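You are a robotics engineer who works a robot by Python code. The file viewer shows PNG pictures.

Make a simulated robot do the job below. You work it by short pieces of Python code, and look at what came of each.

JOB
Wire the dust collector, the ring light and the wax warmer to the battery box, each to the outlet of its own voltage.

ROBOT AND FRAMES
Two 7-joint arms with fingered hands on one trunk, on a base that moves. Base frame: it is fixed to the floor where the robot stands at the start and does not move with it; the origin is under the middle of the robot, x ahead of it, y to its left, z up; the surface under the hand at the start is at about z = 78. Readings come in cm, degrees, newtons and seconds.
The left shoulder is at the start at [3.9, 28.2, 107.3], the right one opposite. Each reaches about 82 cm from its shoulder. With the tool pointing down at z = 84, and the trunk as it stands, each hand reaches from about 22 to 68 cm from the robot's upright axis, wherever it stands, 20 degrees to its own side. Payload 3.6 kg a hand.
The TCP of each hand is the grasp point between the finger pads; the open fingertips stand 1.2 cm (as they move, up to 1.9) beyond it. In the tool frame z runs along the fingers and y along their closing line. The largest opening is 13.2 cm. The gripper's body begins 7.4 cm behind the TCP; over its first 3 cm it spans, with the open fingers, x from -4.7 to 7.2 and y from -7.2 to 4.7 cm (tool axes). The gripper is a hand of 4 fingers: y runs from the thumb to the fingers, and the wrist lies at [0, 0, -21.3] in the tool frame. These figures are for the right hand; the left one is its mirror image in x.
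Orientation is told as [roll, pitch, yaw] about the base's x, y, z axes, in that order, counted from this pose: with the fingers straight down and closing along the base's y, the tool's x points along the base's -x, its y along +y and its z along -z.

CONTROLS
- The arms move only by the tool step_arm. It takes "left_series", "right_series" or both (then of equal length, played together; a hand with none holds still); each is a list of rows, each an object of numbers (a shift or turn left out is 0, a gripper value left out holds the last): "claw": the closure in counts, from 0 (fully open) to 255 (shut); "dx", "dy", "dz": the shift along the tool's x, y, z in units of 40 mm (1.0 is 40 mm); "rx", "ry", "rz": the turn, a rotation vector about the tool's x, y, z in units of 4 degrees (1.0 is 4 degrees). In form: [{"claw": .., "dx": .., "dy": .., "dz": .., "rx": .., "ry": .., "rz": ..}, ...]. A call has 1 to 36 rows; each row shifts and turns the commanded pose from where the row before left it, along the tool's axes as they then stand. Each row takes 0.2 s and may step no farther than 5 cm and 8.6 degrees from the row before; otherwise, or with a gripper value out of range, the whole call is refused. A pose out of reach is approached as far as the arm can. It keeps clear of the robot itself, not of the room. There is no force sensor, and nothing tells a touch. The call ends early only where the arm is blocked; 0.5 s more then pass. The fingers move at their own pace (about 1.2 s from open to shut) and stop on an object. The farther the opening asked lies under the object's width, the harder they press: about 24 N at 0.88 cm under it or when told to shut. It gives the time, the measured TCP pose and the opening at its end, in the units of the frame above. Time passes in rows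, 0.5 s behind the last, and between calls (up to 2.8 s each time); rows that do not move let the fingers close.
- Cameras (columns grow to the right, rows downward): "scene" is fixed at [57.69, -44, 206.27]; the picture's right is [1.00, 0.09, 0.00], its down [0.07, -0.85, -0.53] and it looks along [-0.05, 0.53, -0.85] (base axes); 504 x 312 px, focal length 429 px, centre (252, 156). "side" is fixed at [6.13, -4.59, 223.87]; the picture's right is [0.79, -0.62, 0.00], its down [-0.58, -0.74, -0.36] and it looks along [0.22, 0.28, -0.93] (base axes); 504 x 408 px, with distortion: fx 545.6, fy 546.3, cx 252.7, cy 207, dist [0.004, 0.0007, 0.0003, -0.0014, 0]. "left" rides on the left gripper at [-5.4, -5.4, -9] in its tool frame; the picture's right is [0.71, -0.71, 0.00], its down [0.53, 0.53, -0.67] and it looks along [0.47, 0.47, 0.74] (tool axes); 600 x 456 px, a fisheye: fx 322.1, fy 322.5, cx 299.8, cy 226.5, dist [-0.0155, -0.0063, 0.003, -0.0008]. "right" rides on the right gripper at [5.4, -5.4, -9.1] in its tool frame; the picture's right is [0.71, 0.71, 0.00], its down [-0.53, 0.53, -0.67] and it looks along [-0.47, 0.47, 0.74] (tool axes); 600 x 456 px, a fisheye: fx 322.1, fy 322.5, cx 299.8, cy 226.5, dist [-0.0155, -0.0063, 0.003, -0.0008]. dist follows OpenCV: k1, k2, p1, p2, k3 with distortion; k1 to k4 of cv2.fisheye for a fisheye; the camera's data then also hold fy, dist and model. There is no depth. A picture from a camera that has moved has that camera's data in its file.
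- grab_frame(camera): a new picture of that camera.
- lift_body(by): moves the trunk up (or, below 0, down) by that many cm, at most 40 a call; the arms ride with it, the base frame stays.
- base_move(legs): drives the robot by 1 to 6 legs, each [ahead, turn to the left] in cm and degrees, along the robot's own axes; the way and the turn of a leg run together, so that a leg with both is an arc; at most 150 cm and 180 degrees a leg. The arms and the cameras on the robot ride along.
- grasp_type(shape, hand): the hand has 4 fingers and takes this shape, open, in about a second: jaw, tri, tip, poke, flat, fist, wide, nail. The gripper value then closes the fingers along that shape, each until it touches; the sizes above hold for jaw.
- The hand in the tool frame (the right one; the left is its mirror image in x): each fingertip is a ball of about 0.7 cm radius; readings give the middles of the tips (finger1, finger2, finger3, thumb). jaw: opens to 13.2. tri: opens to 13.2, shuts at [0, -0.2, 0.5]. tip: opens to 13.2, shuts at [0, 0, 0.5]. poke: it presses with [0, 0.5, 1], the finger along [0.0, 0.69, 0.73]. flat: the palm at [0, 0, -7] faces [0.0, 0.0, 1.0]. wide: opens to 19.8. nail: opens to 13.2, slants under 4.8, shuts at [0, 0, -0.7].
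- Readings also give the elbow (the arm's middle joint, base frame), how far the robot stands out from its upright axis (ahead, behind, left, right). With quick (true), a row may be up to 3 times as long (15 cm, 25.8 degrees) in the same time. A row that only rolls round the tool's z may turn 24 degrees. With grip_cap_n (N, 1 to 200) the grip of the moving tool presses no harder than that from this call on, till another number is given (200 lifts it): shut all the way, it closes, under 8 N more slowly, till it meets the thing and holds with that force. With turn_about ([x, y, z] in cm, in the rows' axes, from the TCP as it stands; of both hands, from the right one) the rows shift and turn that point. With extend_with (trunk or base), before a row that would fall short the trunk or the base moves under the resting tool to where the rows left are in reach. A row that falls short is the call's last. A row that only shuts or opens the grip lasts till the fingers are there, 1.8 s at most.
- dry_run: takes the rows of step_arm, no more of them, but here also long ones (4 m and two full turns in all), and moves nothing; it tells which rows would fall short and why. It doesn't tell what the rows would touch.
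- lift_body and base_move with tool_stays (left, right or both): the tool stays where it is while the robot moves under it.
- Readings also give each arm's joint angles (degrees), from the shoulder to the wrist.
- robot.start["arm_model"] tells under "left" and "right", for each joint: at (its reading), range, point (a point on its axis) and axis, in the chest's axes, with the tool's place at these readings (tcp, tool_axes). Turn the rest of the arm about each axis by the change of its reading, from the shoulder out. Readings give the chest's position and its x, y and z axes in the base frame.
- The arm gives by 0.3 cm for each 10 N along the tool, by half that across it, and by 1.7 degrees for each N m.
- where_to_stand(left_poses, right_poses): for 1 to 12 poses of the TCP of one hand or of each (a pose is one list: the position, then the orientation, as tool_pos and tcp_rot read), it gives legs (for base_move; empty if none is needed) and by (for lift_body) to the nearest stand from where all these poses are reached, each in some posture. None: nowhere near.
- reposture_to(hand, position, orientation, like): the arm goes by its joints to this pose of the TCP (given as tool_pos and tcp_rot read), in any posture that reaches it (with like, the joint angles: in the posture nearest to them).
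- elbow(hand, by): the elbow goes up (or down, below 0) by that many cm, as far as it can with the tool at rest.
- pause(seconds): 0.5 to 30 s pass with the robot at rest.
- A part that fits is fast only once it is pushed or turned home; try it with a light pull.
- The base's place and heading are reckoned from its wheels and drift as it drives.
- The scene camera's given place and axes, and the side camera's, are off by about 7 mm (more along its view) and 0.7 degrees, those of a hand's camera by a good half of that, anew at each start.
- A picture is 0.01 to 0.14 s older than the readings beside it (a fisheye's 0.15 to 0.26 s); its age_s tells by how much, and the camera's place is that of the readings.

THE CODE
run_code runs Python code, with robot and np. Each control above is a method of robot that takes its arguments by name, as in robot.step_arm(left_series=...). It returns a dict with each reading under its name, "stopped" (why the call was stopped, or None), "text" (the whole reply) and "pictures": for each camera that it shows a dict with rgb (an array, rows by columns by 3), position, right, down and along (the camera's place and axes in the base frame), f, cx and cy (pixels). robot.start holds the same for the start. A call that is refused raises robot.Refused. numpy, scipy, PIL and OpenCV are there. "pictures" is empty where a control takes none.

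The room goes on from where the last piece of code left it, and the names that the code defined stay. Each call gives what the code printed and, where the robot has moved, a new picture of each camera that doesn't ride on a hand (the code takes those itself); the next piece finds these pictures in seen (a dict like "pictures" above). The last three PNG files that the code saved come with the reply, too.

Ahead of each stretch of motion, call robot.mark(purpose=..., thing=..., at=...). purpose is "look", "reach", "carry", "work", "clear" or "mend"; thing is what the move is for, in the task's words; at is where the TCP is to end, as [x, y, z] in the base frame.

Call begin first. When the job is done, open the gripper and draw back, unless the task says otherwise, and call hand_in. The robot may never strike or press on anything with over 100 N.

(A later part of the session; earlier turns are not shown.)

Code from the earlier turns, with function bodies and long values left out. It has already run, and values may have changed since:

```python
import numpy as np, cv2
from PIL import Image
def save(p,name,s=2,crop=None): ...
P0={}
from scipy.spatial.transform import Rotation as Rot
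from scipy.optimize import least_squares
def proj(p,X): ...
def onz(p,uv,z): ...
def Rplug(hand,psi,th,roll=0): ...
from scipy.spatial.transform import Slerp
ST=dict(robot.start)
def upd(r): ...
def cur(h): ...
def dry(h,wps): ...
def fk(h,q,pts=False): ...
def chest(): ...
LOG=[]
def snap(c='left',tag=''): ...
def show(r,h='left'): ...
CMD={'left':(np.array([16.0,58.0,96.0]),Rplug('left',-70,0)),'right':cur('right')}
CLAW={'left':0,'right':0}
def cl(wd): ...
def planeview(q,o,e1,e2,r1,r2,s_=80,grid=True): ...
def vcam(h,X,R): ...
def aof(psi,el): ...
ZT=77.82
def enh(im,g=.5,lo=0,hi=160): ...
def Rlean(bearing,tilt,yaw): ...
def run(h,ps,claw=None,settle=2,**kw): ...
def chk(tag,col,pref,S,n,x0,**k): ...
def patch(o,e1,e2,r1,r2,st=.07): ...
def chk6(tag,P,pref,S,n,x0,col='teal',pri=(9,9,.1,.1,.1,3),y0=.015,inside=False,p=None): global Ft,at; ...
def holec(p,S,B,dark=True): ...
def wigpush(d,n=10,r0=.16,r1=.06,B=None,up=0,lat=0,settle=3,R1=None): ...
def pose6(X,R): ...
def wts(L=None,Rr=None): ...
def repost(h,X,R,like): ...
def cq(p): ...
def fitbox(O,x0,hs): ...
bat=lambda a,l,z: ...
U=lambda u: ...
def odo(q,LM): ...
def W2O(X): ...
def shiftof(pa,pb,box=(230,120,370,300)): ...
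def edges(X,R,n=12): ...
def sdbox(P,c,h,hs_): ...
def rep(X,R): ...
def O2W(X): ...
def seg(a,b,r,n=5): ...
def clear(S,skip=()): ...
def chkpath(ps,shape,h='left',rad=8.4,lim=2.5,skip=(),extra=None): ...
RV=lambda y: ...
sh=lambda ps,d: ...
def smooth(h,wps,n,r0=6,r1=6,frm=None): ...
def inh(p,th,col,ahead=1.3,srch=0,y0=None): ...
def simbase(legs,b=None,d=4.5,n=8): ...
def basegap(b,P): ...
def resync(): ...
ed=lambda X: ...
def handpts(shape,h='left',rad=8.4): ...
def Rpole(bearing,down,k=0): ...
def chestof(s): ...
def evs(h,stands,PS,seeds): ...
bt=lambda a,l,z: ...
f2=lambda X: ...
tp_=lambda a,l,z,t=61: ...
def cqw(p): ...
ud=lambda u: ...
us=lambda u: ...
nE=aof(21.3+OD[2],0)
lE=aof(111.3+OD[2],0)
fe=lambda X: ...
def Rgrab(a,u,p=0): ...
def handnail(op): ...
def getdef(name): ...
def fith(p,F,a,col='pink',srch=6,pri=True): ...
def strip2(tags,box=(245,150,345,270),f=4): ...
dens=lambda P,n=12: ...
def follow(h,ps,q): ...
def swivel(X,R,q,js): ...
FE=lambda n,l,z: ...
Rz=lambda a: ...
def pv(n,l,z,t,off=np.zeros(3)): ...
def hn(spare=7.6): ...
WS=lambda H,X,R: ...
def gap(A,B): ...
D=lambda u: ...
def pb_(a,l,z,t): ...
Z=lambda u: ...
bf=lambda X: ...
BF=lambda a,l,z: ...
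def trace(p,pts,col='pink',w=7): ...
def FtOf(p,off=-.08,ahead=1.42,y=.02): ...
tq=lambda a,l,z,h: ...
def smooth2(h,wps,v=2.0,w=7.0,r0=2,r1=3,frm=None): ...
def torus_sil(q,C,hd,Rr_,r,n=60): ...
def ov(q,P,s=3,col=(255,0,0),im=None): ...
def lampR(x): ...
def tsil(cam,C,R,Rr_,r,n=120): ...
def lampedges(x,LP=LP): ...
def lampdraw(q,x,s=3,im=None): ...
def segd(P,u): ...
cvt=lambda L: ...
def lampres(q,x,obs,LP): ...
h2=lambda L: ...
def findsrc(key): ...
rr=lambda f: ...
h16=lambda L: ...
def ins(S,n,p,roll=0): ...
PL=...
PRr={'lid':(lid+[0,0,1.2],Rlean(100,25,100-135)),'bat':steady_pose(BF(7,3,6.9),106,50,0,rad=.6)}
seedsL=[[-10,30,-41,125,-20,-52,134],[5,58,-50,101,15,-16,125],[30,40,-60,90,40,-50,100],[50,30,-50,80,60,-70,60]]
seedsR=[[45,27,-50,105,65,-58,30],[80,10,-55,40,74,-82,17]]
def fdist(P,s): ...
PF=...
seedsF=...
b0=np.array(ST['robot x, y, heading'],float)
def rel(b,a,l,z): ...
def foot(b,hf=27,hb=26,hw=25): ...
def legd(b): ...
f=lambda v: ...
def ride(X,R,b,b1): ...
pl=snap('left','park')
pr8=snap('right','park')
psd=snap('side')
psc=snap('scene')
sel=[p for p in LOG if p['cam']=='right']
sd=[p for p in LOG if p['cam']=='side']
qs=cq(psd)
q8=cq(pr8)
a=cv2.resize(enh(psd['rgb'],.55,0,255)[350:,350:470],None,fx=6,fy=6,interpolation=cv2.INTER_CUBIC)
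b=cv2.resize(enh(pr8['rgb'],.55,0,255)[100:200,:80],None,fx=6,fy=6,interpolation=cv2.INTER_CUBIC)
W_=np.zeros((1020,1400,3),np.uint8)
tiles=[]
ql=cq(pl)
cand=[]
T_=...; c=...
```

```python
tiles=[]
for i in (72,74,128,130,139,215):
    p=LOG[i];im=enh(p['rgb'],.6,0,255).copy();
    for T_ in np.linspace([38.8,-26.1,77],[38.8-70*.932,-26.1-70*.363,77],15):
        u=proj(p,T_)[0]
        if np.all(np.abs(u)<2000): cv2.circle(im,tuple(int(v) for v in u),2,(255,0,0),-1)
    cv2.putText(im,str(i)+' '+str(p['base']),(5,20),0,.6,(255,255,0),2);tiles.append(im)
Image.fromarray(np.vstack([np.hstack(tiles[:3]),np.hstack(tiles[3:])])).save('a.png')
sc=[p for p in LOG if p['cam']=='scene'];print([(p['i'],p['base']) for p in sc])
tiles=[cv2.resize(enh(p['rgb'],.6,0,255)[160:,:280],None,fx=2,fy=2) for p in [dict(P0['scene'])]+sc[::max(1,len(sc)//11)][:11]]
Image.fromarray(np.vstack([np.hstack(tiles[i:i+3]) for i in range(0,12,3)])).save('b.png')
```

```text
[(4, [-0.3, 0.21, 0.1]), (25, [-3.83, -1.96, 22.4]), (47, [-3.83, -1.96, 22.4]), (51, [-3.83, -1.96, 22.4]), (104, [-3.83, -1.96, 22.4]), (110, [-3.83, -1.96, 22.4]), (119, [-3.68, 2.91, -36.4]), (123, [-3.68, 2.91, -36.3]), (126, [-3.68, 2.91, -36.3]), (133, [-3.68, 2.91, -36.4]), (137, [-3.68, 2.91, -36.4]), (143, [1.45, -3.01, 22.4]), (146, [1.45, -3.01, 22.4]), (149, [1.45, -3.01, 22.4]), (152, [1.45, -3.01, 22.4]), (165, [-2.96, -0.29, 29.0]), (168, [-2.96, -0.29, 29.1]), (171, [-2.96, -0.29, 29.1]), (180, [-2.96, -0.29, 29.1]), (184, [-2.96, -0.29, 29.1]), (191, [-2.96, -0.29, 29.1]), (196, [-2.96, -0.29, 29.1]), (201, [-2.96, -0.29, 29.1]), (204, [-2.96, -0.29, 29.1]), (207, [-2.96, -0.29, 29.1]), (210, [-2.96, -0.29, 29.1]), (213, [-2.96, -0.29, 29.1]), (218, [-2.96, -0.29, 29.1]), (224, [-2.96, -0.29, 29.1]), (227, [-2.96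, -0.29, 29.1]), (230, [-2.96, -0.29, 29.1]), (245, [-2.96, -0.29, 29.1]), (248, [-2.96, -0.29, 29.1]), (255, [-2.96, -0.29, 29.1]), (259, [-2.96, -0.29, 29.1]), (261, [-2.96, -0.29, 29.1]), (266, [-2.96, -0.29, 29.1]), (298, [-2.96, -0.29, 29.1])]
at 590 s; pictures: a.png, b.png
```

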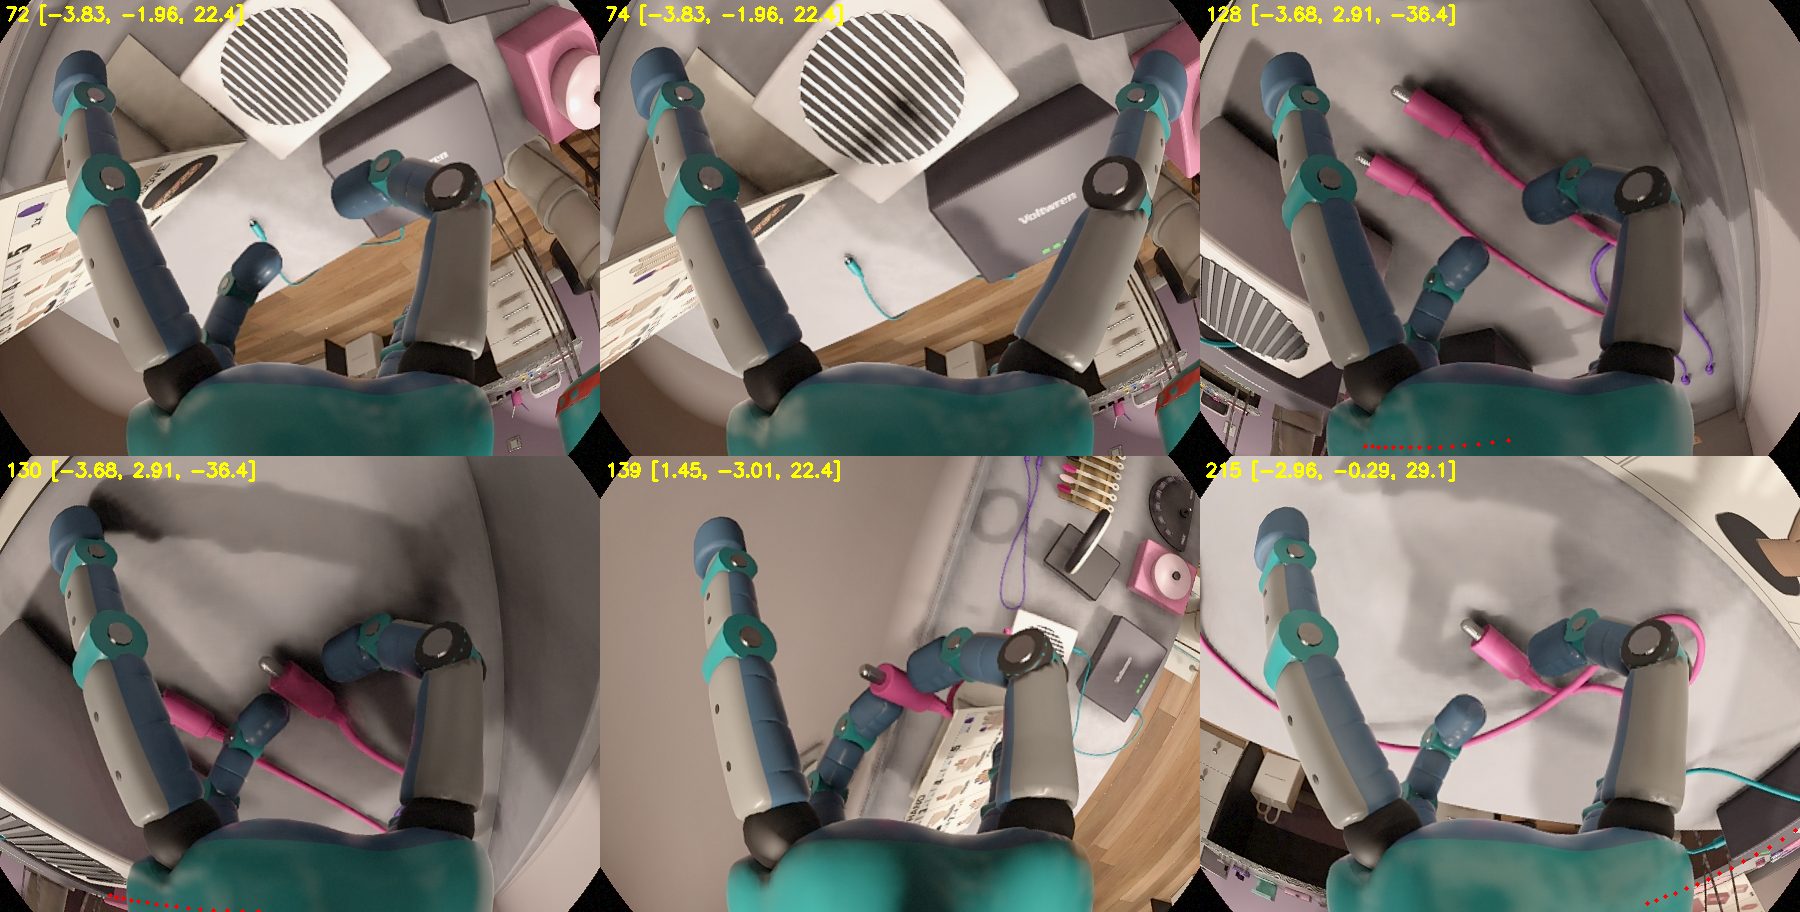

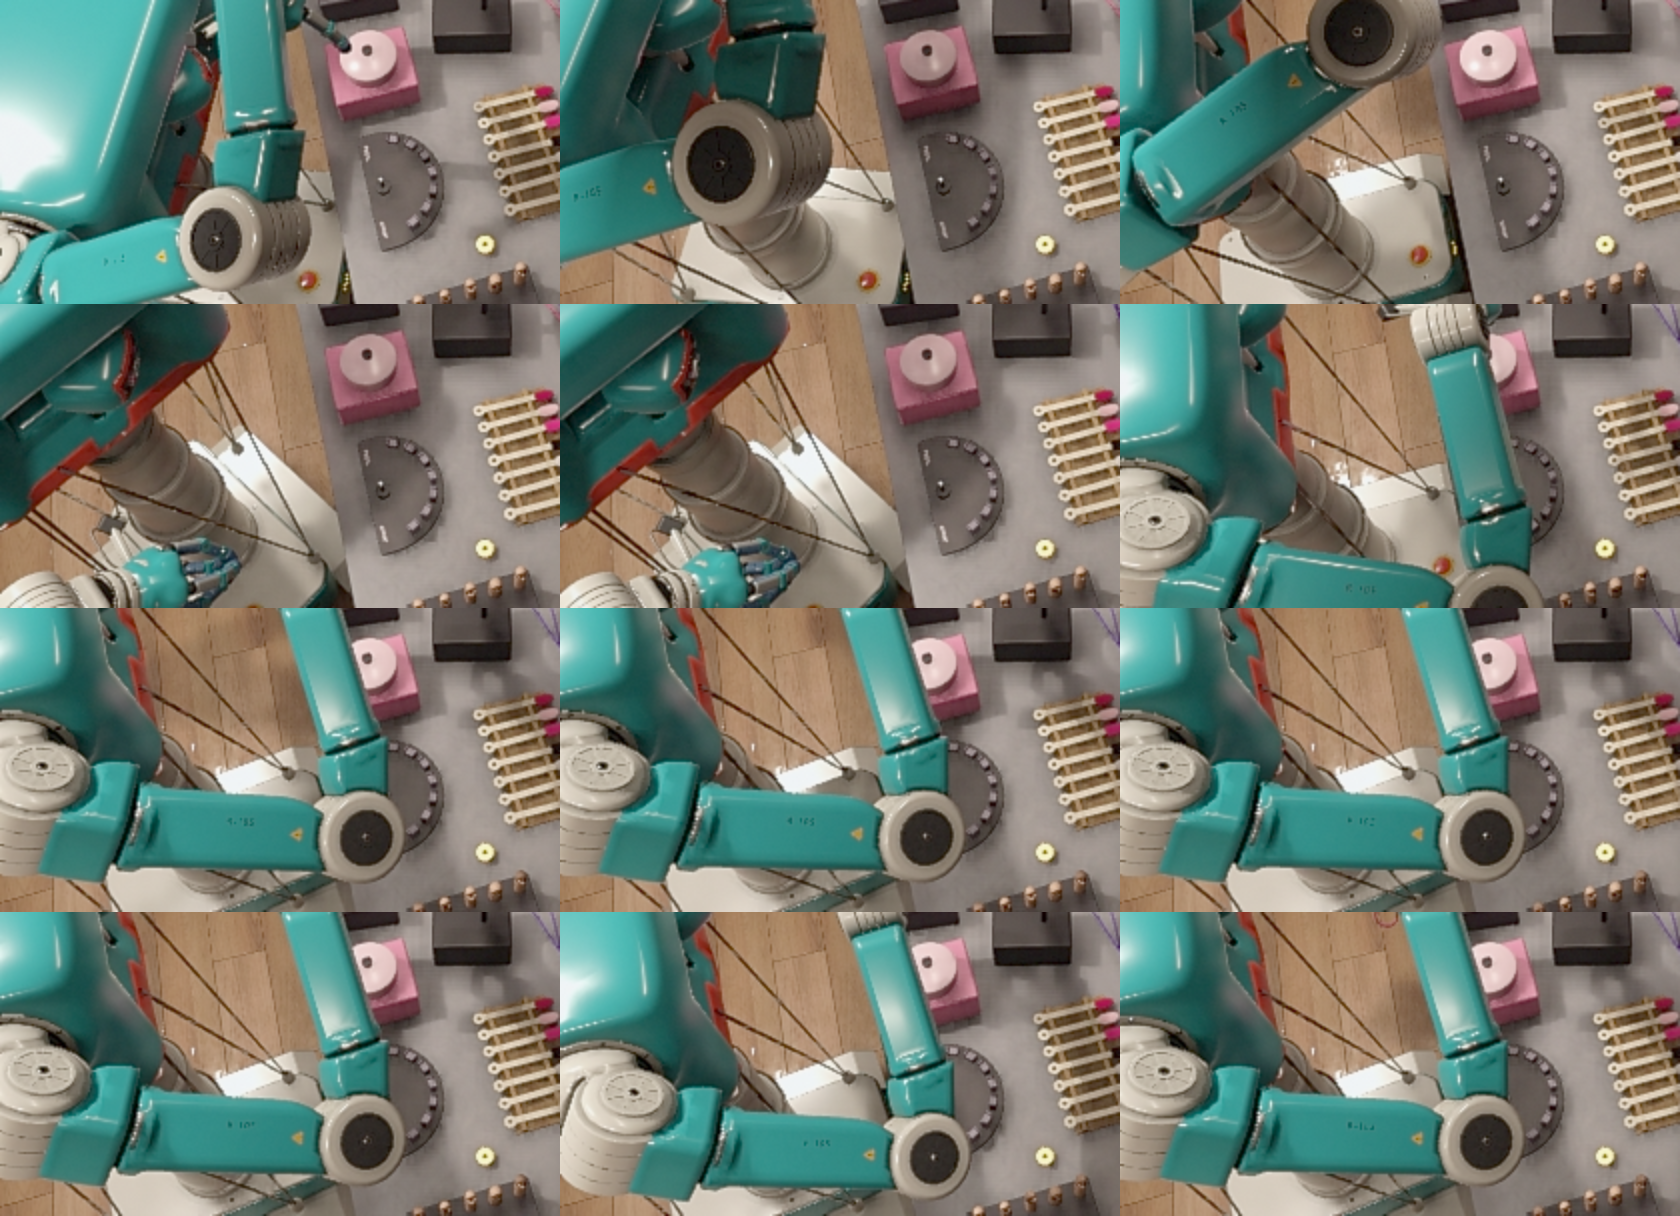

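```python
print(fe(np.array([38.8,-26.1,77])),fe(W2O([29.5,13,0])))
WP=np.array([FE(n_,l_,z_-ZT) for n_ in(-5,-30,-55,-80) for l_,z_ in((-88,77),(-105,77),(-100,110),(-90,5))])
def vis(q,P):
    u=proj(q,P);return (u[:,0]>5)&(u[:,0]<595)&(u[:,1]>5)&(u[:,1]<450)&(np.hypot(u[:,0]-300,u[:,1]-227)<335)&~((u[:,1]>360)&(u[:,0]>125)&(u[:,0]<497))
pR,RR0=CMD['right'];res=[]
for a_,l_,z_ in((40,-22,109),(36,-28,104),(33,-20,102)):
  for br,tl in((74,25),(30,20),(-20,20),(-60,20),(0,0)):
    for yaw in range(-180,180,30):
        R=Rlean(br,tl,yaw);X=rel(b0,a_,l_,z_);v=vis(vcam('right',X,R),WP).sum()
        res.append((int(v),round(np.degrees(Rot.from_matrix(R@RR0.T).magnitude())),a_,l_,z_,br,tl,yaw))
res.sort(key=lambda r:(-r[0]+r[1]/60));print(res[:14])
for r_ in res[:8]:
    ps=smooth2('right',[(rel(b0,*r_[2:5]),Rlean(*r_[5:]))],v=2,w=7);print(r_,len(ps),dry('right',ps)[:150].split('\n')[0],follow('right',ps[::3]+ps[-1:],np.array(ST['right_joint angles'],float))[-1])
```

```text
[ -0.8 -87.9  -0.8] [  4.5 -47.9 -77.8]
[(13, 92, 40, -22, 109, 0, 0, -150), (13, 92, 36, -28, 104, 0, 0, -150), (13, 93, 40, -22, 109, -60, 20, -150), (13, 93, 36, -28, 104, -60, 20, -150), (12, 64, 40, -22, 109, 0, 0, -120), (12, 68, 33, -20, 102, -60, 20, -120), (13, 148, 40, -22, 109, -60, 20, 150), (13, 148, 33, -20, 102, -60, 20, 150), (12, 93, 33, -20, 102, -60, 20, -150), (12, 120, 40, -22, 109, -60, 20, -180), (11, 64, 36, -28, 104, 0, 0, -120), (11, 64, 33, -20, 102, 0, 0, -120), (11, 68, 40, -22, 109, -60, 20, -120), (11, 90, 40, -22, 109, -20, 20, -150)]
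(13, 92, 40, -22, 109, 0, 0, -150) 16 every row is in reach ([57, 50, -39, 117, 83, -112, 159], 0.0, [44.0, -27.0, 120.0])
(13, 92, 36, -28, 104, 0, 0, -150) 16 every row is in reach ([42, 61, -35, 126, 79, -106, 154], 0.0, [41.0, -35.0, 118.0])
(13, 93, 40, -22, 109, -60, 20, -150) 16 every row is in reach ([78, 49, -67, 113, 86, -112, 168], 0.0, [45.0, -22.0, 128.0])
(13, 93, 36, -28, 104, -60, 20, -150) 16 every row is in reach ([63, 58, -62, 125, 77, -112, 166], 0.0, [44.0, -29.0, 123.0])
(12, 64, 40, -22, 109, 0, 0, -120) 12 every row is in reach ([59, 52, -42, 117, 84, -110, 129], 0.0, [44.0, -27.0, 121.0])
(12, 68, 33, -20, 102, -60, 20, -120) 13 every row is in reach ([68, 44, -70, 125, 79, -112, 152], 0.0, [45.0, -21.0, 122.0])
(13, 148, 40, -22, 109, -60, 20, 150) 24 right hand would fall short: row 15, 16, 17, 18, 19, 20, 21, 22, 23 (row 15: joint 6, 7 at its end (1 is at the shoulder); short by 0.2 cm and 6.0 deg ([36, 42, -20, 119, 51, -112, 169], 15.27, [39.0, -29.0, 110.0])
(13, 148, 33, -20, 102, -60, 20, 150) 24 right hand would fall short: row 14, 15, 16, 17, 18, 19, 20, 21, 22, 23 (row 14: joint 6, 7 at its end (1 is at the shoulder); short by 0.4 cm and 6.0 ([-3, -20, -26, 132, -55, -112, 135], 8.35, [8.0, -13.0, 98.0])
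at 590 s; pictures: scene, side
```

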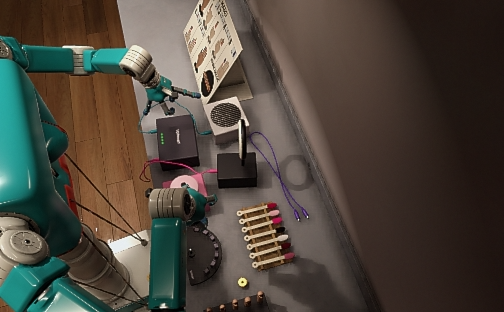

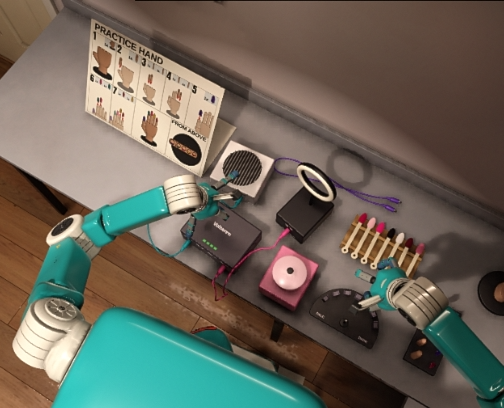

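```python
XR=rel(b0,35,-27,104);RR=Rlean(-20,4,-132)
ps=smooth2('right',[(XR,RR)],v=2,w=7);print(dry('right',ps)[:60])
robot.mark(purpose='look',thing='side wing of the table, before turning the base',at=[float(v) for v in XR])
r=run('right',ps,claw=np.linspace(CLAW['right'],cl(9),len(ps)),settle=3)
pw=snap('right','wing');save(enh(pw['rgb'],.65,0,255),'a.png',2)
```

```text
every row is in reach
right fingertips at the last pose, as 
stopped: None | t 593.2 right [40.57, -6.86, 103.87] [3.8, 1.5, -131.9] w 8.92 q [49.5, 64.4, -45.4, 131.3, 78.8, -101.7, 142.6] elbow [41.93, -34.72, 120.98] chest [-2.8, 0.19, 126.47]
["right joints allow a turn about the tool's z of: [30.0, -310.0]"]
  lag [-0.18  0.   -0.13] [-0.06 -0.07  0.05] tips [[5.14, -0.01, 0.47], [0.02, 5.11, 0.51], [-5.07, -0.01, 0.46], [0.04, -5.14, 0.47]]
at 593 s; pictures: scene, side, a.png
```

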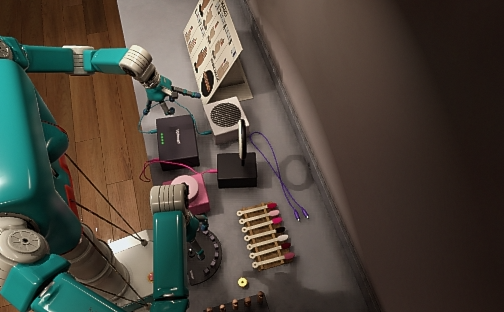

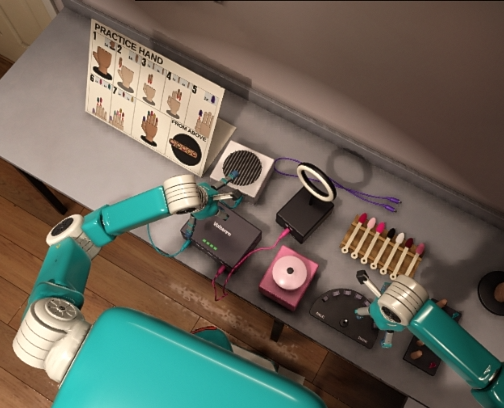

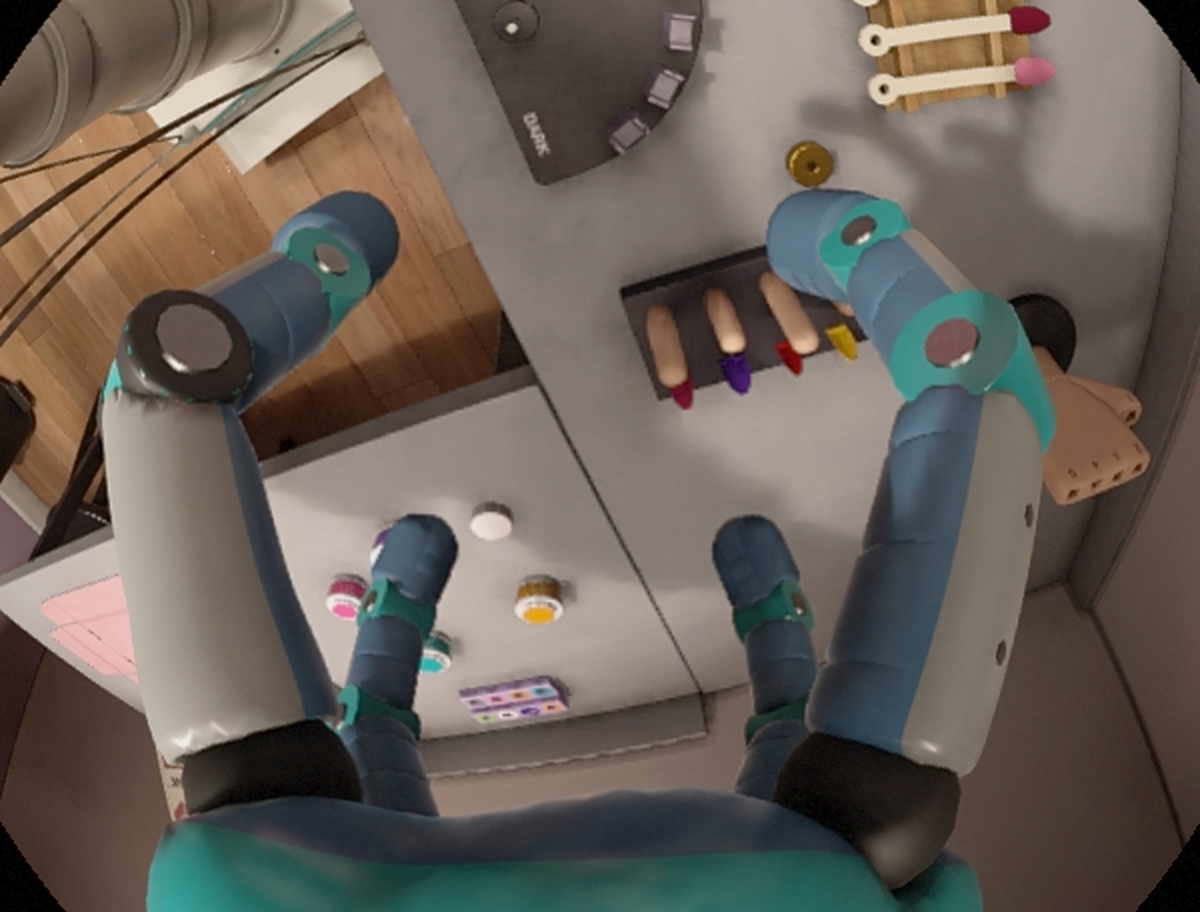

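```python
qw=cq(pw);g=lambda u,z:fe(onz(qw,np.array(u)/2,z)).tolist()
print('wing edge',g((538,385),ZT),g((270,478),ZT),g((0,583),ZT),'back',g((700,692),ZT),g((420,740),ZT),'end',g((140,712),ZT))
print('near leg',g((500,370),75),g((500,315),40),g((500,315),0),'far leg',g((45,550),75),g((100,420),0),'black',g((35,425),0),g((20,385),0),'thing',g((290,440),0))
print('card',g((165,760),ZT+5),g((165,760),ZT+25))
def tob(X,b): d=np.array(X)[:2]-b[:2];return np.round([d@aof(b[2],0)[:2],d@aof(b[2]+90,0)[:2]],1)
print('base corner',[tob(onz(qw,np.array((245,173))/2,z),b0) for z in(10,20,30)],[tob(onz(qw,np.array((384,70))/2,z),b0) for z in(10,20,30)])
print('left cam',[tob(onz(ql,np.array((834,357))/1.6,z),b0) for z in(10,20,30)],[tob(onz(ql,np.array((754,285))/1.6,z),b0) for z in(10,20,30)])
save(planeview(dict(qw,rgb=enh(pw['rgb'],.55,0,255)),FE(0,0,0),-lE,-nE,(40,150),(-60,100),6,grid=False),'a.png',1)
```

```text
wing edge [-0.1, -87.8, 0.0] [-23.8, -87.6, 0.0] [-80.1, -86.5, 0.0] back [0.1, -139.8, 0.0] [-40.7, -138.8, 0.0] end [-88.3, -121.1, 0.0]
near leg [-2.9, -87.4, -2.8] [-11.1, -101.4, -37.8] [-22.8, -122.1, -77.8] far leg [-67.0, -86.7, -2.8] [-135.9, -102.6, -77.8] black [-162.9, -92.3, -77.8] [-155.2, -79.9, -77.8] thing [-85.0, -132.3, -77.8]
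card [-90.2, -130.0, 5.0] [-23.5, -85.8, 25.0]
base corner [array([-21.9, -20.4]), array([-16.1, -20.4]), array([-10.3, -20.4])] [array([  8.7, -20.4]), array([ 11.5, -20.3]), array([ 14.3, -20.3])]
left cam [array([-24.3,  21.8]), array([-17.3,  20.9]), array([-10.3,  20. ])] [array([ 2.6, 21.8]), array([ 6.9, 20.9]), array([11.2, 20. ])]
at 593 s; pictures: a.png
```

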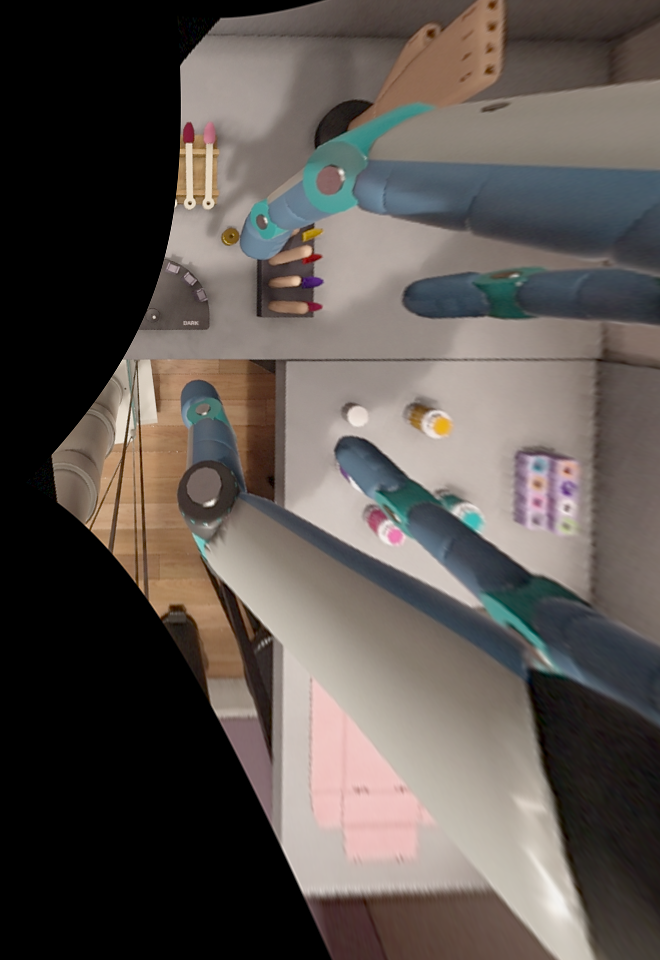

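```python
ims=[]
for i in (4,119,298,104):
    p=LOG[i];b=np.array(p['base']);q=cq(p);q['rgb']=enh(p['rgb'],.6,0,255)
    im=planeview(q,np.r_[b[:2],24],-aof(b[2]+90,0),-aof(b[2],0),(-40,40),(-45,35),6,grid=False)
    for v in range(-40,41,10):
        cv2.line(im,((v+40)*6,0),((v+40)*6,480),(255,255,0),1);cv2.line(im,(0,(45-v)*6),(480,(45-v)*6),(255,255,0),1);cv2.putText(im,str(v),(2,(45-v)*6-2),0,.4,(255,0,0),1)
    ims.append(im)
Image.fromarray(np.vstack([np.hstack(ims[:2]),np.hstack(ims[2:])])).save('a.png')
print(robot.start['text'][-600:] if 'text' in robot.start else '')
```

```text
, -57.3]
left_elbow: [5.32, 54.68, 124.21]
right_tool_pos: [28.69, 4.0, 112.47]
right_tcp_rot: [0.0, 0.0, 0.0]
right_grip_width: 13.18
right_shape: jaw
right_fingertips: [[7.25, -0.01, 0.52], [-0.02, 7.25, 0.49], [-7.15, -0.02, 0.55], [-0.03, -7.29, 0.47]]
right_joint angles: [117.6, 21.5, -51.9, 92.0, 116.2, -108.4, 14.9]
right_elbow: [33.14, -22.55, 123.78]
trunk travel left (down, up): [-35.0, 32.6]
robot x, y, heading: [-0.3, 0.21, 0.1]
stands out: [40.0, 25.0, 62.3, 34.3]
chest position: [1.39, 0.05, 107.27]
chest axes: [[0.998, 0.0, -0.0632], [0.0, 1.0, -0.0001], [0.0632, 0.0001, 0.998]]
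at 593 s; pictures: a.png
```

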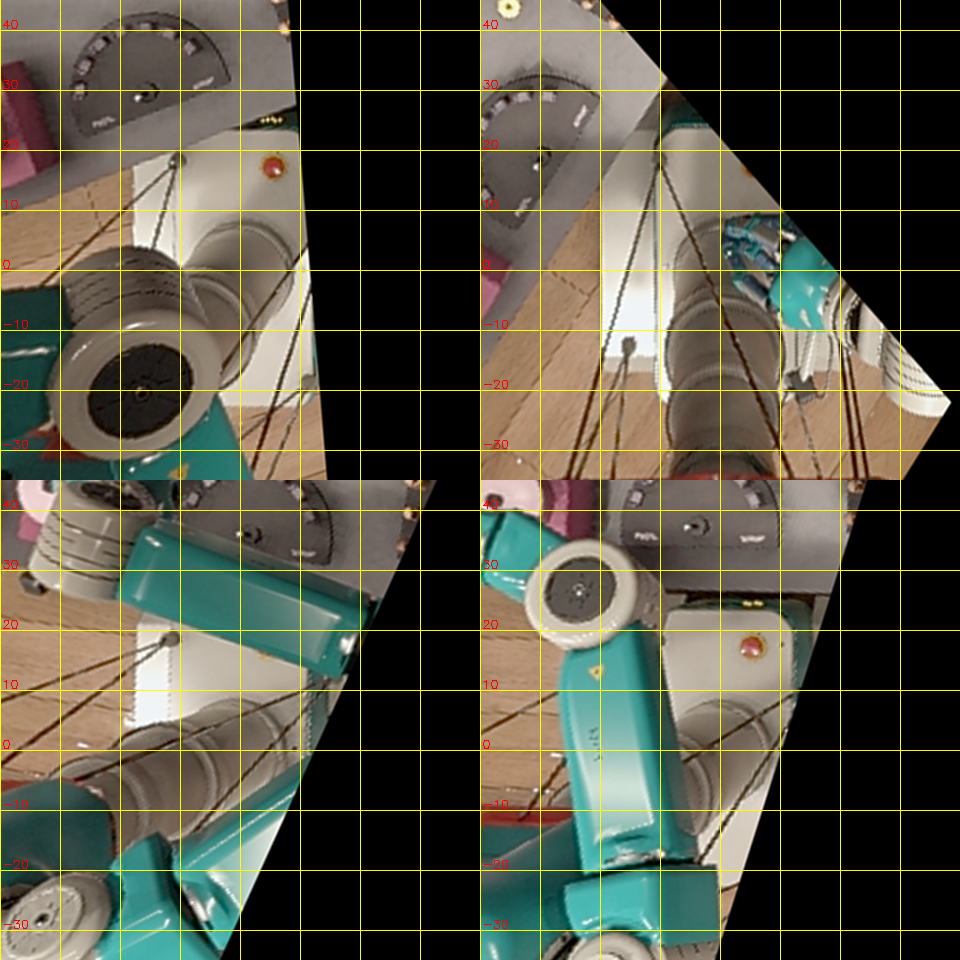

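```python
LEGS=[W2O([29.5,13,0]),FE(-3,-91,-ZT),FE(-80,-91,-ZT)]
def legd(b): 
    P_=np.array(LEGS)*[1,1,0];return float(min(np.minimum(sdbox(P_,rel(b,2,0,0),b[2],np.array([25,13,5.])),sdbox(P_,rel(b,3.5,0,0),b[2],np.array([19.5,21,5.]))))-2)
stands=[tuple(FE(n_,l_,0)[:2])+(bh,cz) for n_ in(-44,-40,-36,-32) for l_ in(-62,-58,-54) for bh in(35,42,50,58) for cz in(115,121,127)]
mg,Q,P=evs('left',stands,list(PL.values()),seedsL);mr,Qr,Pr=evs('right',stands,list(PRr.values()),seedsR)
rows=[]
for i,s in enumerate(stands):
    A=P[i][:,3];Bq=P[i][:,5];pts=A[:,None]+(Bq-A)[:,None]*np.linspace(0,1,8)[:,None];fd=np.linalg.norm(pts[...,:2],axis=-1).min(-1)
    rows.append((min(mg[i].min(),mr[i].min()*1.0,(fd.min()-16)*4),fe(np.r_[s[:2],0])[:2],s[2:],mg[i].round(0),fd.round(0),mr[i].round(0),Q[i,5].round(0)))
rows.sort(key=lambda r:-r[0])
for r_ in rows[:12]+[r for r in rows if r[2][1]==127][:5]: print(round(r_[0],1),*r_[1:])
def armclear(Pc,s):
    c,Rc=chestof(s);W=Pc@Rc.T+c;S=np.array(seg(W[1],W[3],6.5,8)+seg(W[3],W[5],5,8)+[np.r_[W[3],7.5]]);return clear(S)['ring'],W[3]
stands=[tuple(FE(n_,l_,0)[:2])+(bh,cz) for n_ in(-32,-29,-26) for l_ in(-62,-58,-54) for bh in(-65,-55,-45,-35) for cz in(121,127,133)]
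mg,Q,P=evs('left',stands,PF[:3],seedsF[:1]+[[22,71,-55,51,98,-54,50]])
rows=[(min(mg[i].min(),armclear(P[i,0],s)[0]*4),fe(np.r_[s[:2],0])[:2],s[2:],mg[i].round(0),Q[i,0].round(0),round(armclear(P[i,0],s)[0],1),armclear(P[i,0],s)[1].round(0),round(legd(np.array(s[:3])),1)) for i,s in enumerate(stands)]
rows.sort(key=lambda r:-r[0])
for r_ in rows[:14]: print(round(r_[0],1),*r_[1:])
```

```text
27.1 [-40. -62.] (42, 115) [29. 32. 35. 32. 30. 27. 36.] [44. 39. 33. 28. 26. 24. 43.] [52. 30.] [  6.   4. -48. 103. -38. -43. 135.]
24.6 [-40. -62.] (50, 115) [36. 38. 38. 30. 27. 25. 45.] [42. 39. 33. 28. 25. 23. 42.] [46. 43.] [ 12.   2. -52.  97. -34. -41. 135.]
23.1 [-44. -62.] (42, 115) [36. 37. 39. 30. 28. 25. 45.] [45. 41. 35. 30. 28. 26. 44.] [52. 23.] [ 13.   2. -46.  96. -36. -42. 137.]
22.6 [-36. -62.] (42, 115) [25. 28. 28. 34. 30. 29. 29.] [41. 37. 31. 27. 23. 22. 42.] [48. 33.] [ -1.   6. -49. 110. -41. -43. 134.]
22.1 [-40. -58.] (35, 115) [22. 25. 31. 29. 27. 25. 28.] [42. 37. 31. 26. 24. 22. 40.] [52. 27.] [  2.   2. -48. 105. -47. -47. 140.]
21.8 [-44. -62.] (50, 115) [37. 38. 35. 27. 24. 22. 52.] [42. 40. 35. 29. 28. 25. 44.] [51. 41.] [ 19.  -1. -51.  89. -33. -39. 138.]
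21.6 [-36. -62.] (50, 115) [30. 33. 35. 33. 29. 27. 37.] [41. 37. 31. 27. 23. 21. 41.] [38. 44.] [  6.   4. -53. 105. -36. -41. 133.]
21.5 [-40. -62.] (58, 115) [32. 34. 34. 27. 23. 21. 49.] [40. 38. 33. 28. 25. 23. 43.] [36. 54.] [ 18.  -2. -57.  91. -31. -38. 135.]
21.3 [-40. -58.] (42, 115) [26. 29. 36. 28. 25. 23. 35.] [41. 37. 31. 26. 23. 21. 40.] [50. 38.] [  8.   0. -52. 100. -44. -46. 140.]
21.3 [-36. -62.] (35, 115) [21. 24. 22. 31. 26. 30. 23.] [41. 37. 31. 27. 23. 22. 42.] [50. 21.] [ -7.   7. -45. 114. -45. -43. 135.]
21.0 [-44. -58.] (42, 115) [32. 34. 34. 26. 24. 21. 43.] [43. 39. 33. 27. 26. 24. 41.] [52. 35.] [ 14.  -2. -50.  92. -42. -45. 142.]
20.6 [-40. -62.] (42, 121) [35. 40. 38. 25. 27. 22. 47.] [43. 38. 32. 26. 25. 22. 42.] [54. 21.] [  1.  -1. -42.  91. -47. -29. 140.]
6.9 [-40. -62.] (50, 127) [32. 33. 31. 18. 19.  7. 47.] [39. 37. 31. 25. 23. 18. 41.] [59. 28.] [  0. -16. -30.  68. -65.  -7. 142.]
6.0 [-40. -58.] (42, 127) [37. 34. 30. 12. 18.  6. 46.] [39. 35. 29. 21. 21. 18. 39.] [56. 21.] [ -1. -11. -37.  71. -81. -19. 166.]
5.9 [-36. -62.] (42, 127) [37. 41. 37. 21. 25. 12. 52.] [40. 36. 30. 24. 22. 17. 41.] [51. 13.] [-12. -11. -29.  83. -65.  -8. 141.]
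5.4 [-36. -62.] (50, 127) [38. 37. 34. 21. 23. 12. 50.] [39. 35. 30. 24. 21. 17. 41.] [51. 32.] [ -7. -11. -34.  77. -59.  -8. 137.]
4.9 [-36. -58.] (35, 127) [31. 39. 34. 14. 22.  5. 45.] [38. 33. 28. 21. 19. 17. 38.] [48. 10.] [-11.  -6. -38.  83. -83. -22. 167.]
39.3 [-26. -62.] (-55, 127) [56. 42. 58.] [ -8.  85. -46.  71. 108. -37.  60.] 9.8 [ 55.  21. 122.] 5.0
38.9 [-26. -54.] (-65, 133) [55. 44. 54.] [-11.  73. -41.  57. 108. -37.  57.] 9.7 [ 55.  20. 122.] 7.8
38.1 [-26. -62.] (-55, 133) [55. 52. 61.] [ -4.  73. -45.  57. 104. -39.  54.] 9.5 [ 54.  19. 122.] 5.0
35.6 [-26. -58.] (-65, 133) [48. 36. 48.] [-18.  73. -37.  58. 111. -35.  53.] 10.5 [ 55.  19. 123.] 8.0
35.2 [-29. -58.] (-65, 133) [43. 35. 47.] [-15.  68. -30.  45. 109. -43.  43.] 8.9 [ 52.  16. 120.] 9.8
34.3 [-26. -58.] (-55, 121) [52. 35. 52.] [ -5.  95. -48.  80. 110. -39.  66.] 8.6 [ 55.  23. 121.] 8.5
33.6 [-26. -58.] (-55, 133) [53. 57. 63.] [  2.  71. -48.  55. 101. -42.  58.] 8.4 [ 54.  21. 121.] 8.5
33.3 [-26. -58.] (-55, 127) [61. 48. 61.] [ -1.  83. -49.  70. 103. -41.  64.] 8.3 [ 55.  23. 121.] 8.5
33.0 [-29. -62.] (-55, 133) [42. 52. 54.] [ -1.  68. -40.  44. 104. -46.  44.] 8.2 [ 51.  17. 119.] 7.2
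31.9 [-29. -54.] (-65, 133) [41. 45. 54.] [ -8.  68. -34.  43. 107. -45.  47.] 8.0 [ 52.  18. 120.] 10.8
31.8 [-26. -62.] (-55, 121) [47. 32. 47.] [-12.  97. -47.  82. 117. -34.  59.] 10.4 [ 56.  21. 123.] 5.0
30.9 [-29. -62.] (-55, 127) [56. 44. 56.] [ -7.  81. -41.  61. 108. -44.  52.] 7.7 [ 52.  19. 120.] 7.2
30.9 [-29. -54.] (-65, 127) [49. 31. 48.] [-17.  81. -35.  60. 113. -42.  54.] 8.0 [ 53.  20. 120.] 10.8
29.0 [-29. -58.] (-55, 133) [39. 58. 52.] [  6.  66. -43.  41. 102. -47.  47.] 7.2 [ 51.  18. 119.] 10.0
at 593 s; pictures: none, as the robot has not moved
```

```python
tgt=np.r_[FE(-28.5,-54.5,0)[:2],-57]
f=lambda v:simbase([[v[3],-14],[0,v[0]],[v[1],v[2]]])[-1]-tgt
s_=least_squares(lambda v:np.r_[f(v),.01*(v[2]+8)],[-60,11,-9,-6]);v=s_.x
legs=[[round(float(v[3]),1),-14],[0,round(float(v[0]),1)],[round(float(v[1]),1),round(float(v[2]),1)]];o=simbase(legs);print(legs,tgt,o[-1],'leg',min(legd(b) for b in o))
chkpath([ride(*CMD['left'],b0,b) for b in o],'nail','left',lim=12)
eL=np.array(ST['left_elbow']);print('elbow-ring',min(clear(np.r_[ride(eL,np.eye(3),b0,b)[0],7.5][None])['ring'] for b in o))
for n_,l_,bh,cz in((-40,-60,42,115),(-42,-60,40,115),(-40,-60,42,120)):
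    bs=np.r_[FE(n_,l_,0)[:2],bh];out=[]
    for k,(X,R) in PL.items():
        X2,R2=ride(X,R,bs,b0);X2[2]+=126.6-cz;out.append(k+':'+wts([(X2,R2)]).replace('\n',' ').replace('legs: ','').replace('by: ',''))
    print(n_,l_,bh,cz,out)
```

```text
[[-5.3, -14], [0, -61.6], [11.5, -8.0]] [  0.59  -5.48 -57.  ] [  0.55  -5.46 -57.01] leg 5.267079631249957
clear {'bat': (11.07, 6), 'pot': (7.05, 9), 'ring': (6.34, 8), 'knob': (5.89, 10), 'wax': (11.03, 11)}
elbow-ring 5.674803857308959
-40 -60 42 115 ['tilt0:[] 0.0', 'tilt25:[] 0.0', 'tilt50:[] 0.0', 'tilt75:[] 0.0', 'wax62:[] 0.0', 'wax72:[] 0.0', 'b24:[] 0.0']
-42 -60 40 115 ['tilt0:[] 0.0', 'tilt25:[] 0.0', 'tilt50:[] 0.0', 'tilt75:[] 0.0', 'wax62:[] 0.0', 'wax72:[] 0.0', 'b24:[] 0.0']
-40 -60 42 120 ['tilt0:[] -10.0', 'tilt25:[] 0.0', 'tilt50:[] 0.0', 'tilt75:[] 0.0', 'wax62:[] 0.0', 'wax72:[] 0.0', 'b24:[] 0.0']
at 593 s; pictures: scene, side
```

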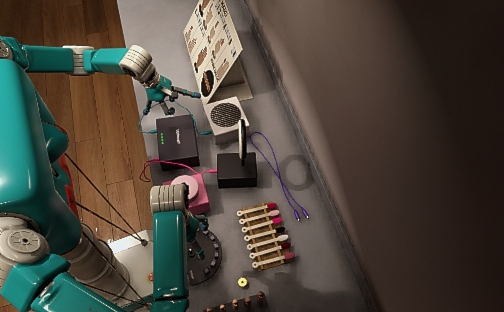

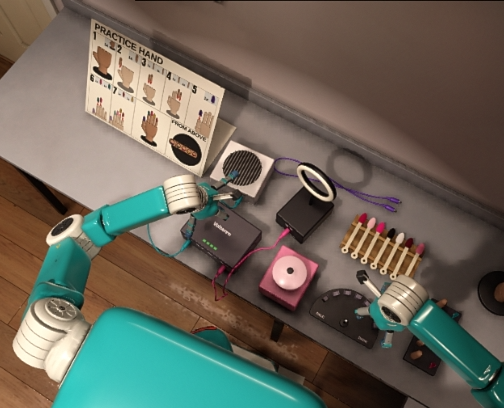

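```python
legs=[[-6.3,-14],[0,-61.6],[12,-8]]
robot.mark(purpose='reach',thing='purple lead, plug for the wax warmer',at=[72.6,15.4,88.0])
r=upd(robot.base_move(legs=legs));show(r,'left');resync();b1=np.array(ST['robot x, y, heading']);print(b1,fe(np.r_[b1[:2],0]),legd(b1),ST['right_tool_pos'],ST['right_elbow'])
psd=snap('side');psc=snap('scene');pl=snap('left','turnedA');save(psd,'a.png',2.2);save(pl,'b.png',1.5)
```

```text
stopped: None | t 598.7 left [43.01, -36.38, 98.81] [-0.3, -19.9, -73.1] w 2.46 q [34.1, 32.0, -30.3, 117.3, 39.8, -104.6, 126.4] elbow [49.58, -4.96, 106.04] chest [2.93, -9.31, 126.54]
[  2.56  -8.99 -56.3 ] [-28.  -58.5 -77.8] 9.03878704852642 [-1.09, -53.43, 103.95] [-28.74, -56.63, 121.13]
at 599 s; pictures: scene, side, a.png, b.png
```

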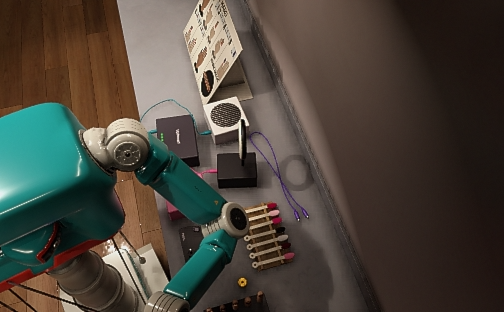

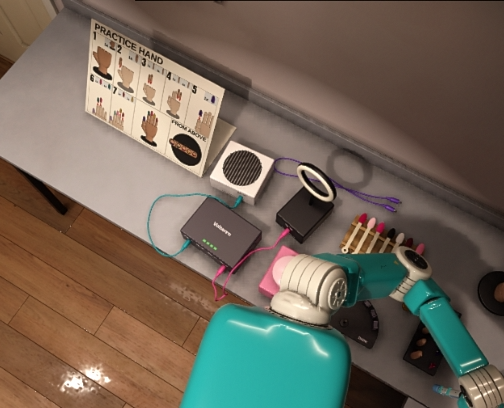

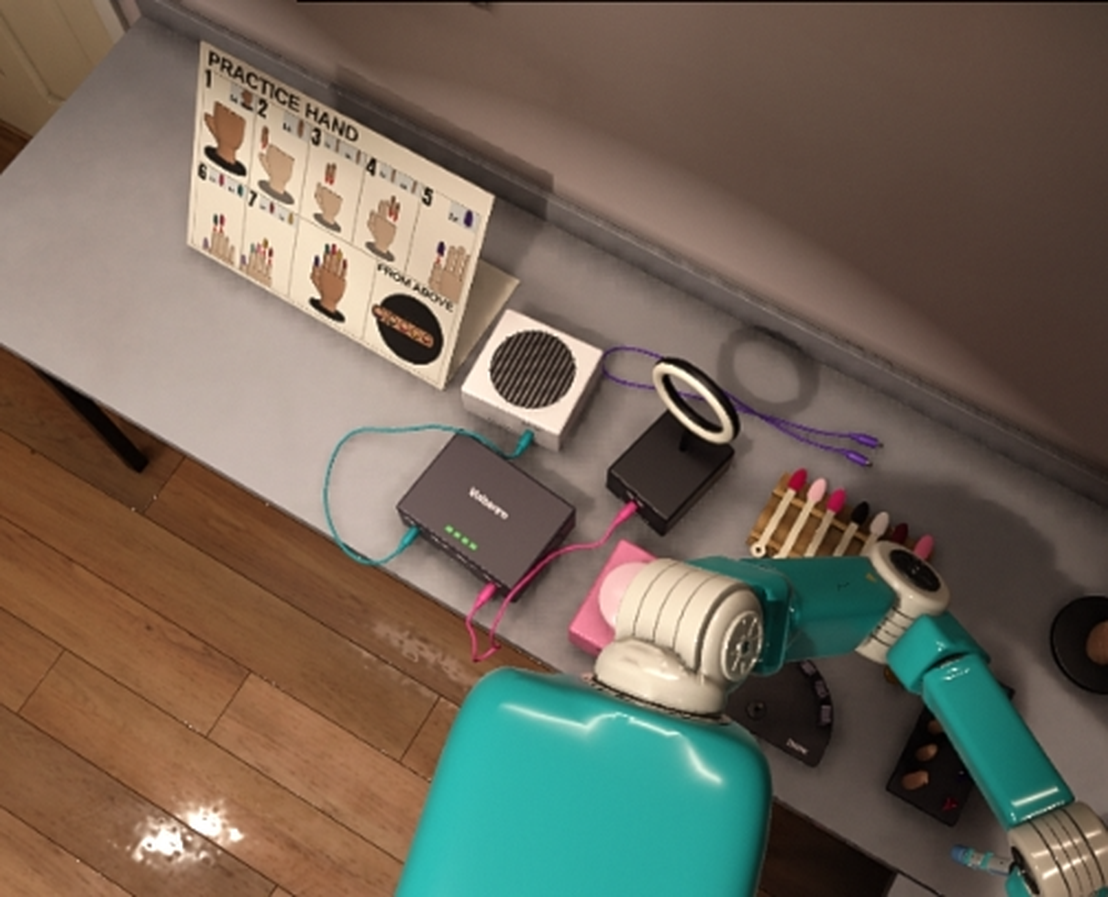

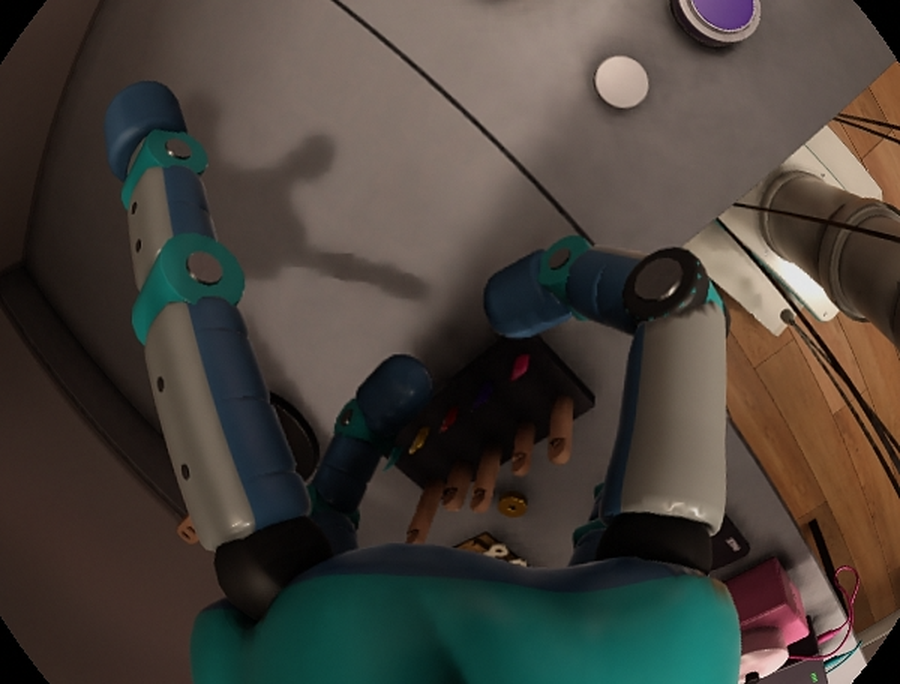

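```python
def ik3(h,X,R,q0,q3,c=None,Rc=None):
    if c is None: c,Rc=chest()
    pt=Rc.T@(np.array(X)-c);Rt=Rc.T@R
    def f(q):
        a,B=fk(h,q);return np.r_[a-pt,20*Rot.from_matrix(B@Rt.T).as_rotvec(),.05*(q[2]-q3)]
    s=least_squares(f,q0,max_nfev=40);return s.x,np.linalg.norm(s.fun[:6]),fk(h,s.x,True)[2]@Rc.T+c
def armc(W):
    S=np.array(seg(W[1],W[3],6.5,8)+seg(W[3],W[5],5,8)+[np.r_[W[3],7.5],np.r_[W[5],6]]);c=clear(S);return round(c['ring'],1),round(c['wall'],1)
qs=cq(psd);print('model base',onz(qs,(1095/2.2,640/2.2),ZT+1))
Xhov=np.array([72.4,15.5,85.5]);Rhov=Rplug('left',-57,0)
p0,R0=CMD['left'];Ra=Slerp([0,1],Rot.from_matrix([R0,Rhov]))
ps=smooth('left',[(np.array([57,-14,100.]),Ra(.4).as_matrix()),(np.array([68.5,6,96.]),Ra(.85).as_matrix()),(Xhov,Rhov)],30,6,9)
print(dry('left',ps+[(Xhov-[0,0,7],Rhov)]))
chkpath(ps,'nail','left',lim=10)
for q3 in(-20,-30,-45):
    q=np.array(ST['left_joint angles'],float);print(q3)
    for X,R in ps[5::4]+[(Xhov-[0,0,7],Rhov)]:
        q,e,W=ik3('left',X,R,q,q3);print('  ',X.round(0),q.round(0),round(e,2),W[3].round(0),armc(W))
```

```text
model base [ 76.05 -22.08  78.82]
every row is in reach
left fingertips at the last pose, as now bent (base frame): [[77.4, 7.8, 79.1], [74.0, 16.6, 79.2], [67.4, 23.2, 79.1], [70.8, 14.5, 79.2]]
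clear {'wall': (1.72, 29), 'rack': (6.15, 29), 'table': (7.7, 29)}
-20
   [ 47. -29.  99.] [  25.   40.  -20.  125.   46. -107.  123.] 0.0 [ 51.   2. 106.] (12.6, 23.9)
   [ 54. -20. 100.] [ 16.  73. -20. 129.  67. -85. 126.] 0.0 [ 56.  14. 118.] (9.6, 16.4)
   [ 60.  -9. 100.] [ -3. 107. -20. 124.  88. -52. 114.] 0.0 [ 54.  19. 135.] (22.0, 16.4)
   [66.  1. 99.] [-37. 138. -23. 111. 154. -20.  55.] 0.04 [ 52.   9. 145.] (23.1, 14.1)
   [70.  9. 93.] [-68. 144. -20.  93. 212. -27.   1.] 0.0 [ 55.   4. 139.] (18.9, 7.1)
   [72. 14. 88.] [-99. 155. -20.  77. 248. -43. -18.] 0.0 [ 57.   0. 129.] (16.7, 3.5)
   [72. 15. 86.] [-108.  158.  -20.   70.  254.  -47.  -18.] 0.0 [ 57.   0. 126.] (16.3, 2.4)
   [72. 16. 78.] [-127.  166.  -20.   53.  267.  -51.  -13.] 0.0 [ 55.   1. 118.] (14.0, 2.4)
-30
   [ 47. -29.  99.] [ 30.  51. -30. 125.  53. -97. 131.] 0.0 [ 55.   3. 111.] (13.5, 20.1)
   [ 54. -20. 100.] [ 22.  80. -30. 129.  70. -77. 129.] 0.0 [ 57.  14. 122.] (13.2, 15.5)
   [ 60.  -9. 100.] [  6. 108. -30. 125.  89. -51. 114.] 0.0 [ 54.  19. 135.] (22.5, 16.5)
   [66.  1. 99.] [-17. 124. -30. 112. 120. -31.  81.] 0.0 [ 52.  16. 142.] (23.1, 14.1)
   [70.  9. 93.] [-25. 114. -30.  96. 123. -35.  67.] 0.0 [ 53.  19. 137.] (18.9, 7.1)
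   [72. 14. 88.] [-21.  98. -30.  83. 113. -42.  64.] 0.0 [ 53.  22. 129.] (14.0, 3.5)
   [72. 15. 86.] [-20.  93. -30.  77. 110. -44.  62.] 0.0 [ 53.  23. 127.] (12.1, 2.4)
   [72. 16. 78.] [-13.  79. -30.  66.  98. -47.  60.] 0.0 [ 52.  23. 119.] (5.8, 2.4)
-45
   [ 47. -29.  99.] [ 40.  62. -45. 126.  60. -85. 139.] 0.0 [ 58.   3. 117.] (17.1, 19.0)
   [ 54. -20. 100.] [ 33.  87. -45. 130.  72. -69. 132.] 0.0 [ 58.  13. 126.] (17.1, 15.2)
   [ 60.  -9. 100.] [ 20. 109. -45. 125.  88. -50. 114.] 0.0 [ 54.  19. 136.] (22.8, 16.6)
   [66.  1. 99.] [  3. 119. -45. 113. 110. -37.  87.] 0.0 [ 52.  19. 140.] (23.1, 14.1)
   [70.  9. 93.] [ -9. 113. -45.  97. 120. -36.  68.] 0.0 [ 53.  19. 137.] (18.9, 7.1)
   [72. 14. 88.] [-11. 101. -45.  83. 118. -38.  62.] 0.0 [ 54.  21. 130.] (14.6, 3.5)
   [72. 15. 86.] [-10.  97. -45.  78. 117. -40.  59.] 0.0 [ 54.  22. 128.] (13.2, 2.4)
   [72. 16. 78.] [ -6.  83. -45.  66. 108. -41.  58.] 0.0 [ 53.  21. 121.] (8.1, 2.4)
at 599 s; pictures: scene, side
```

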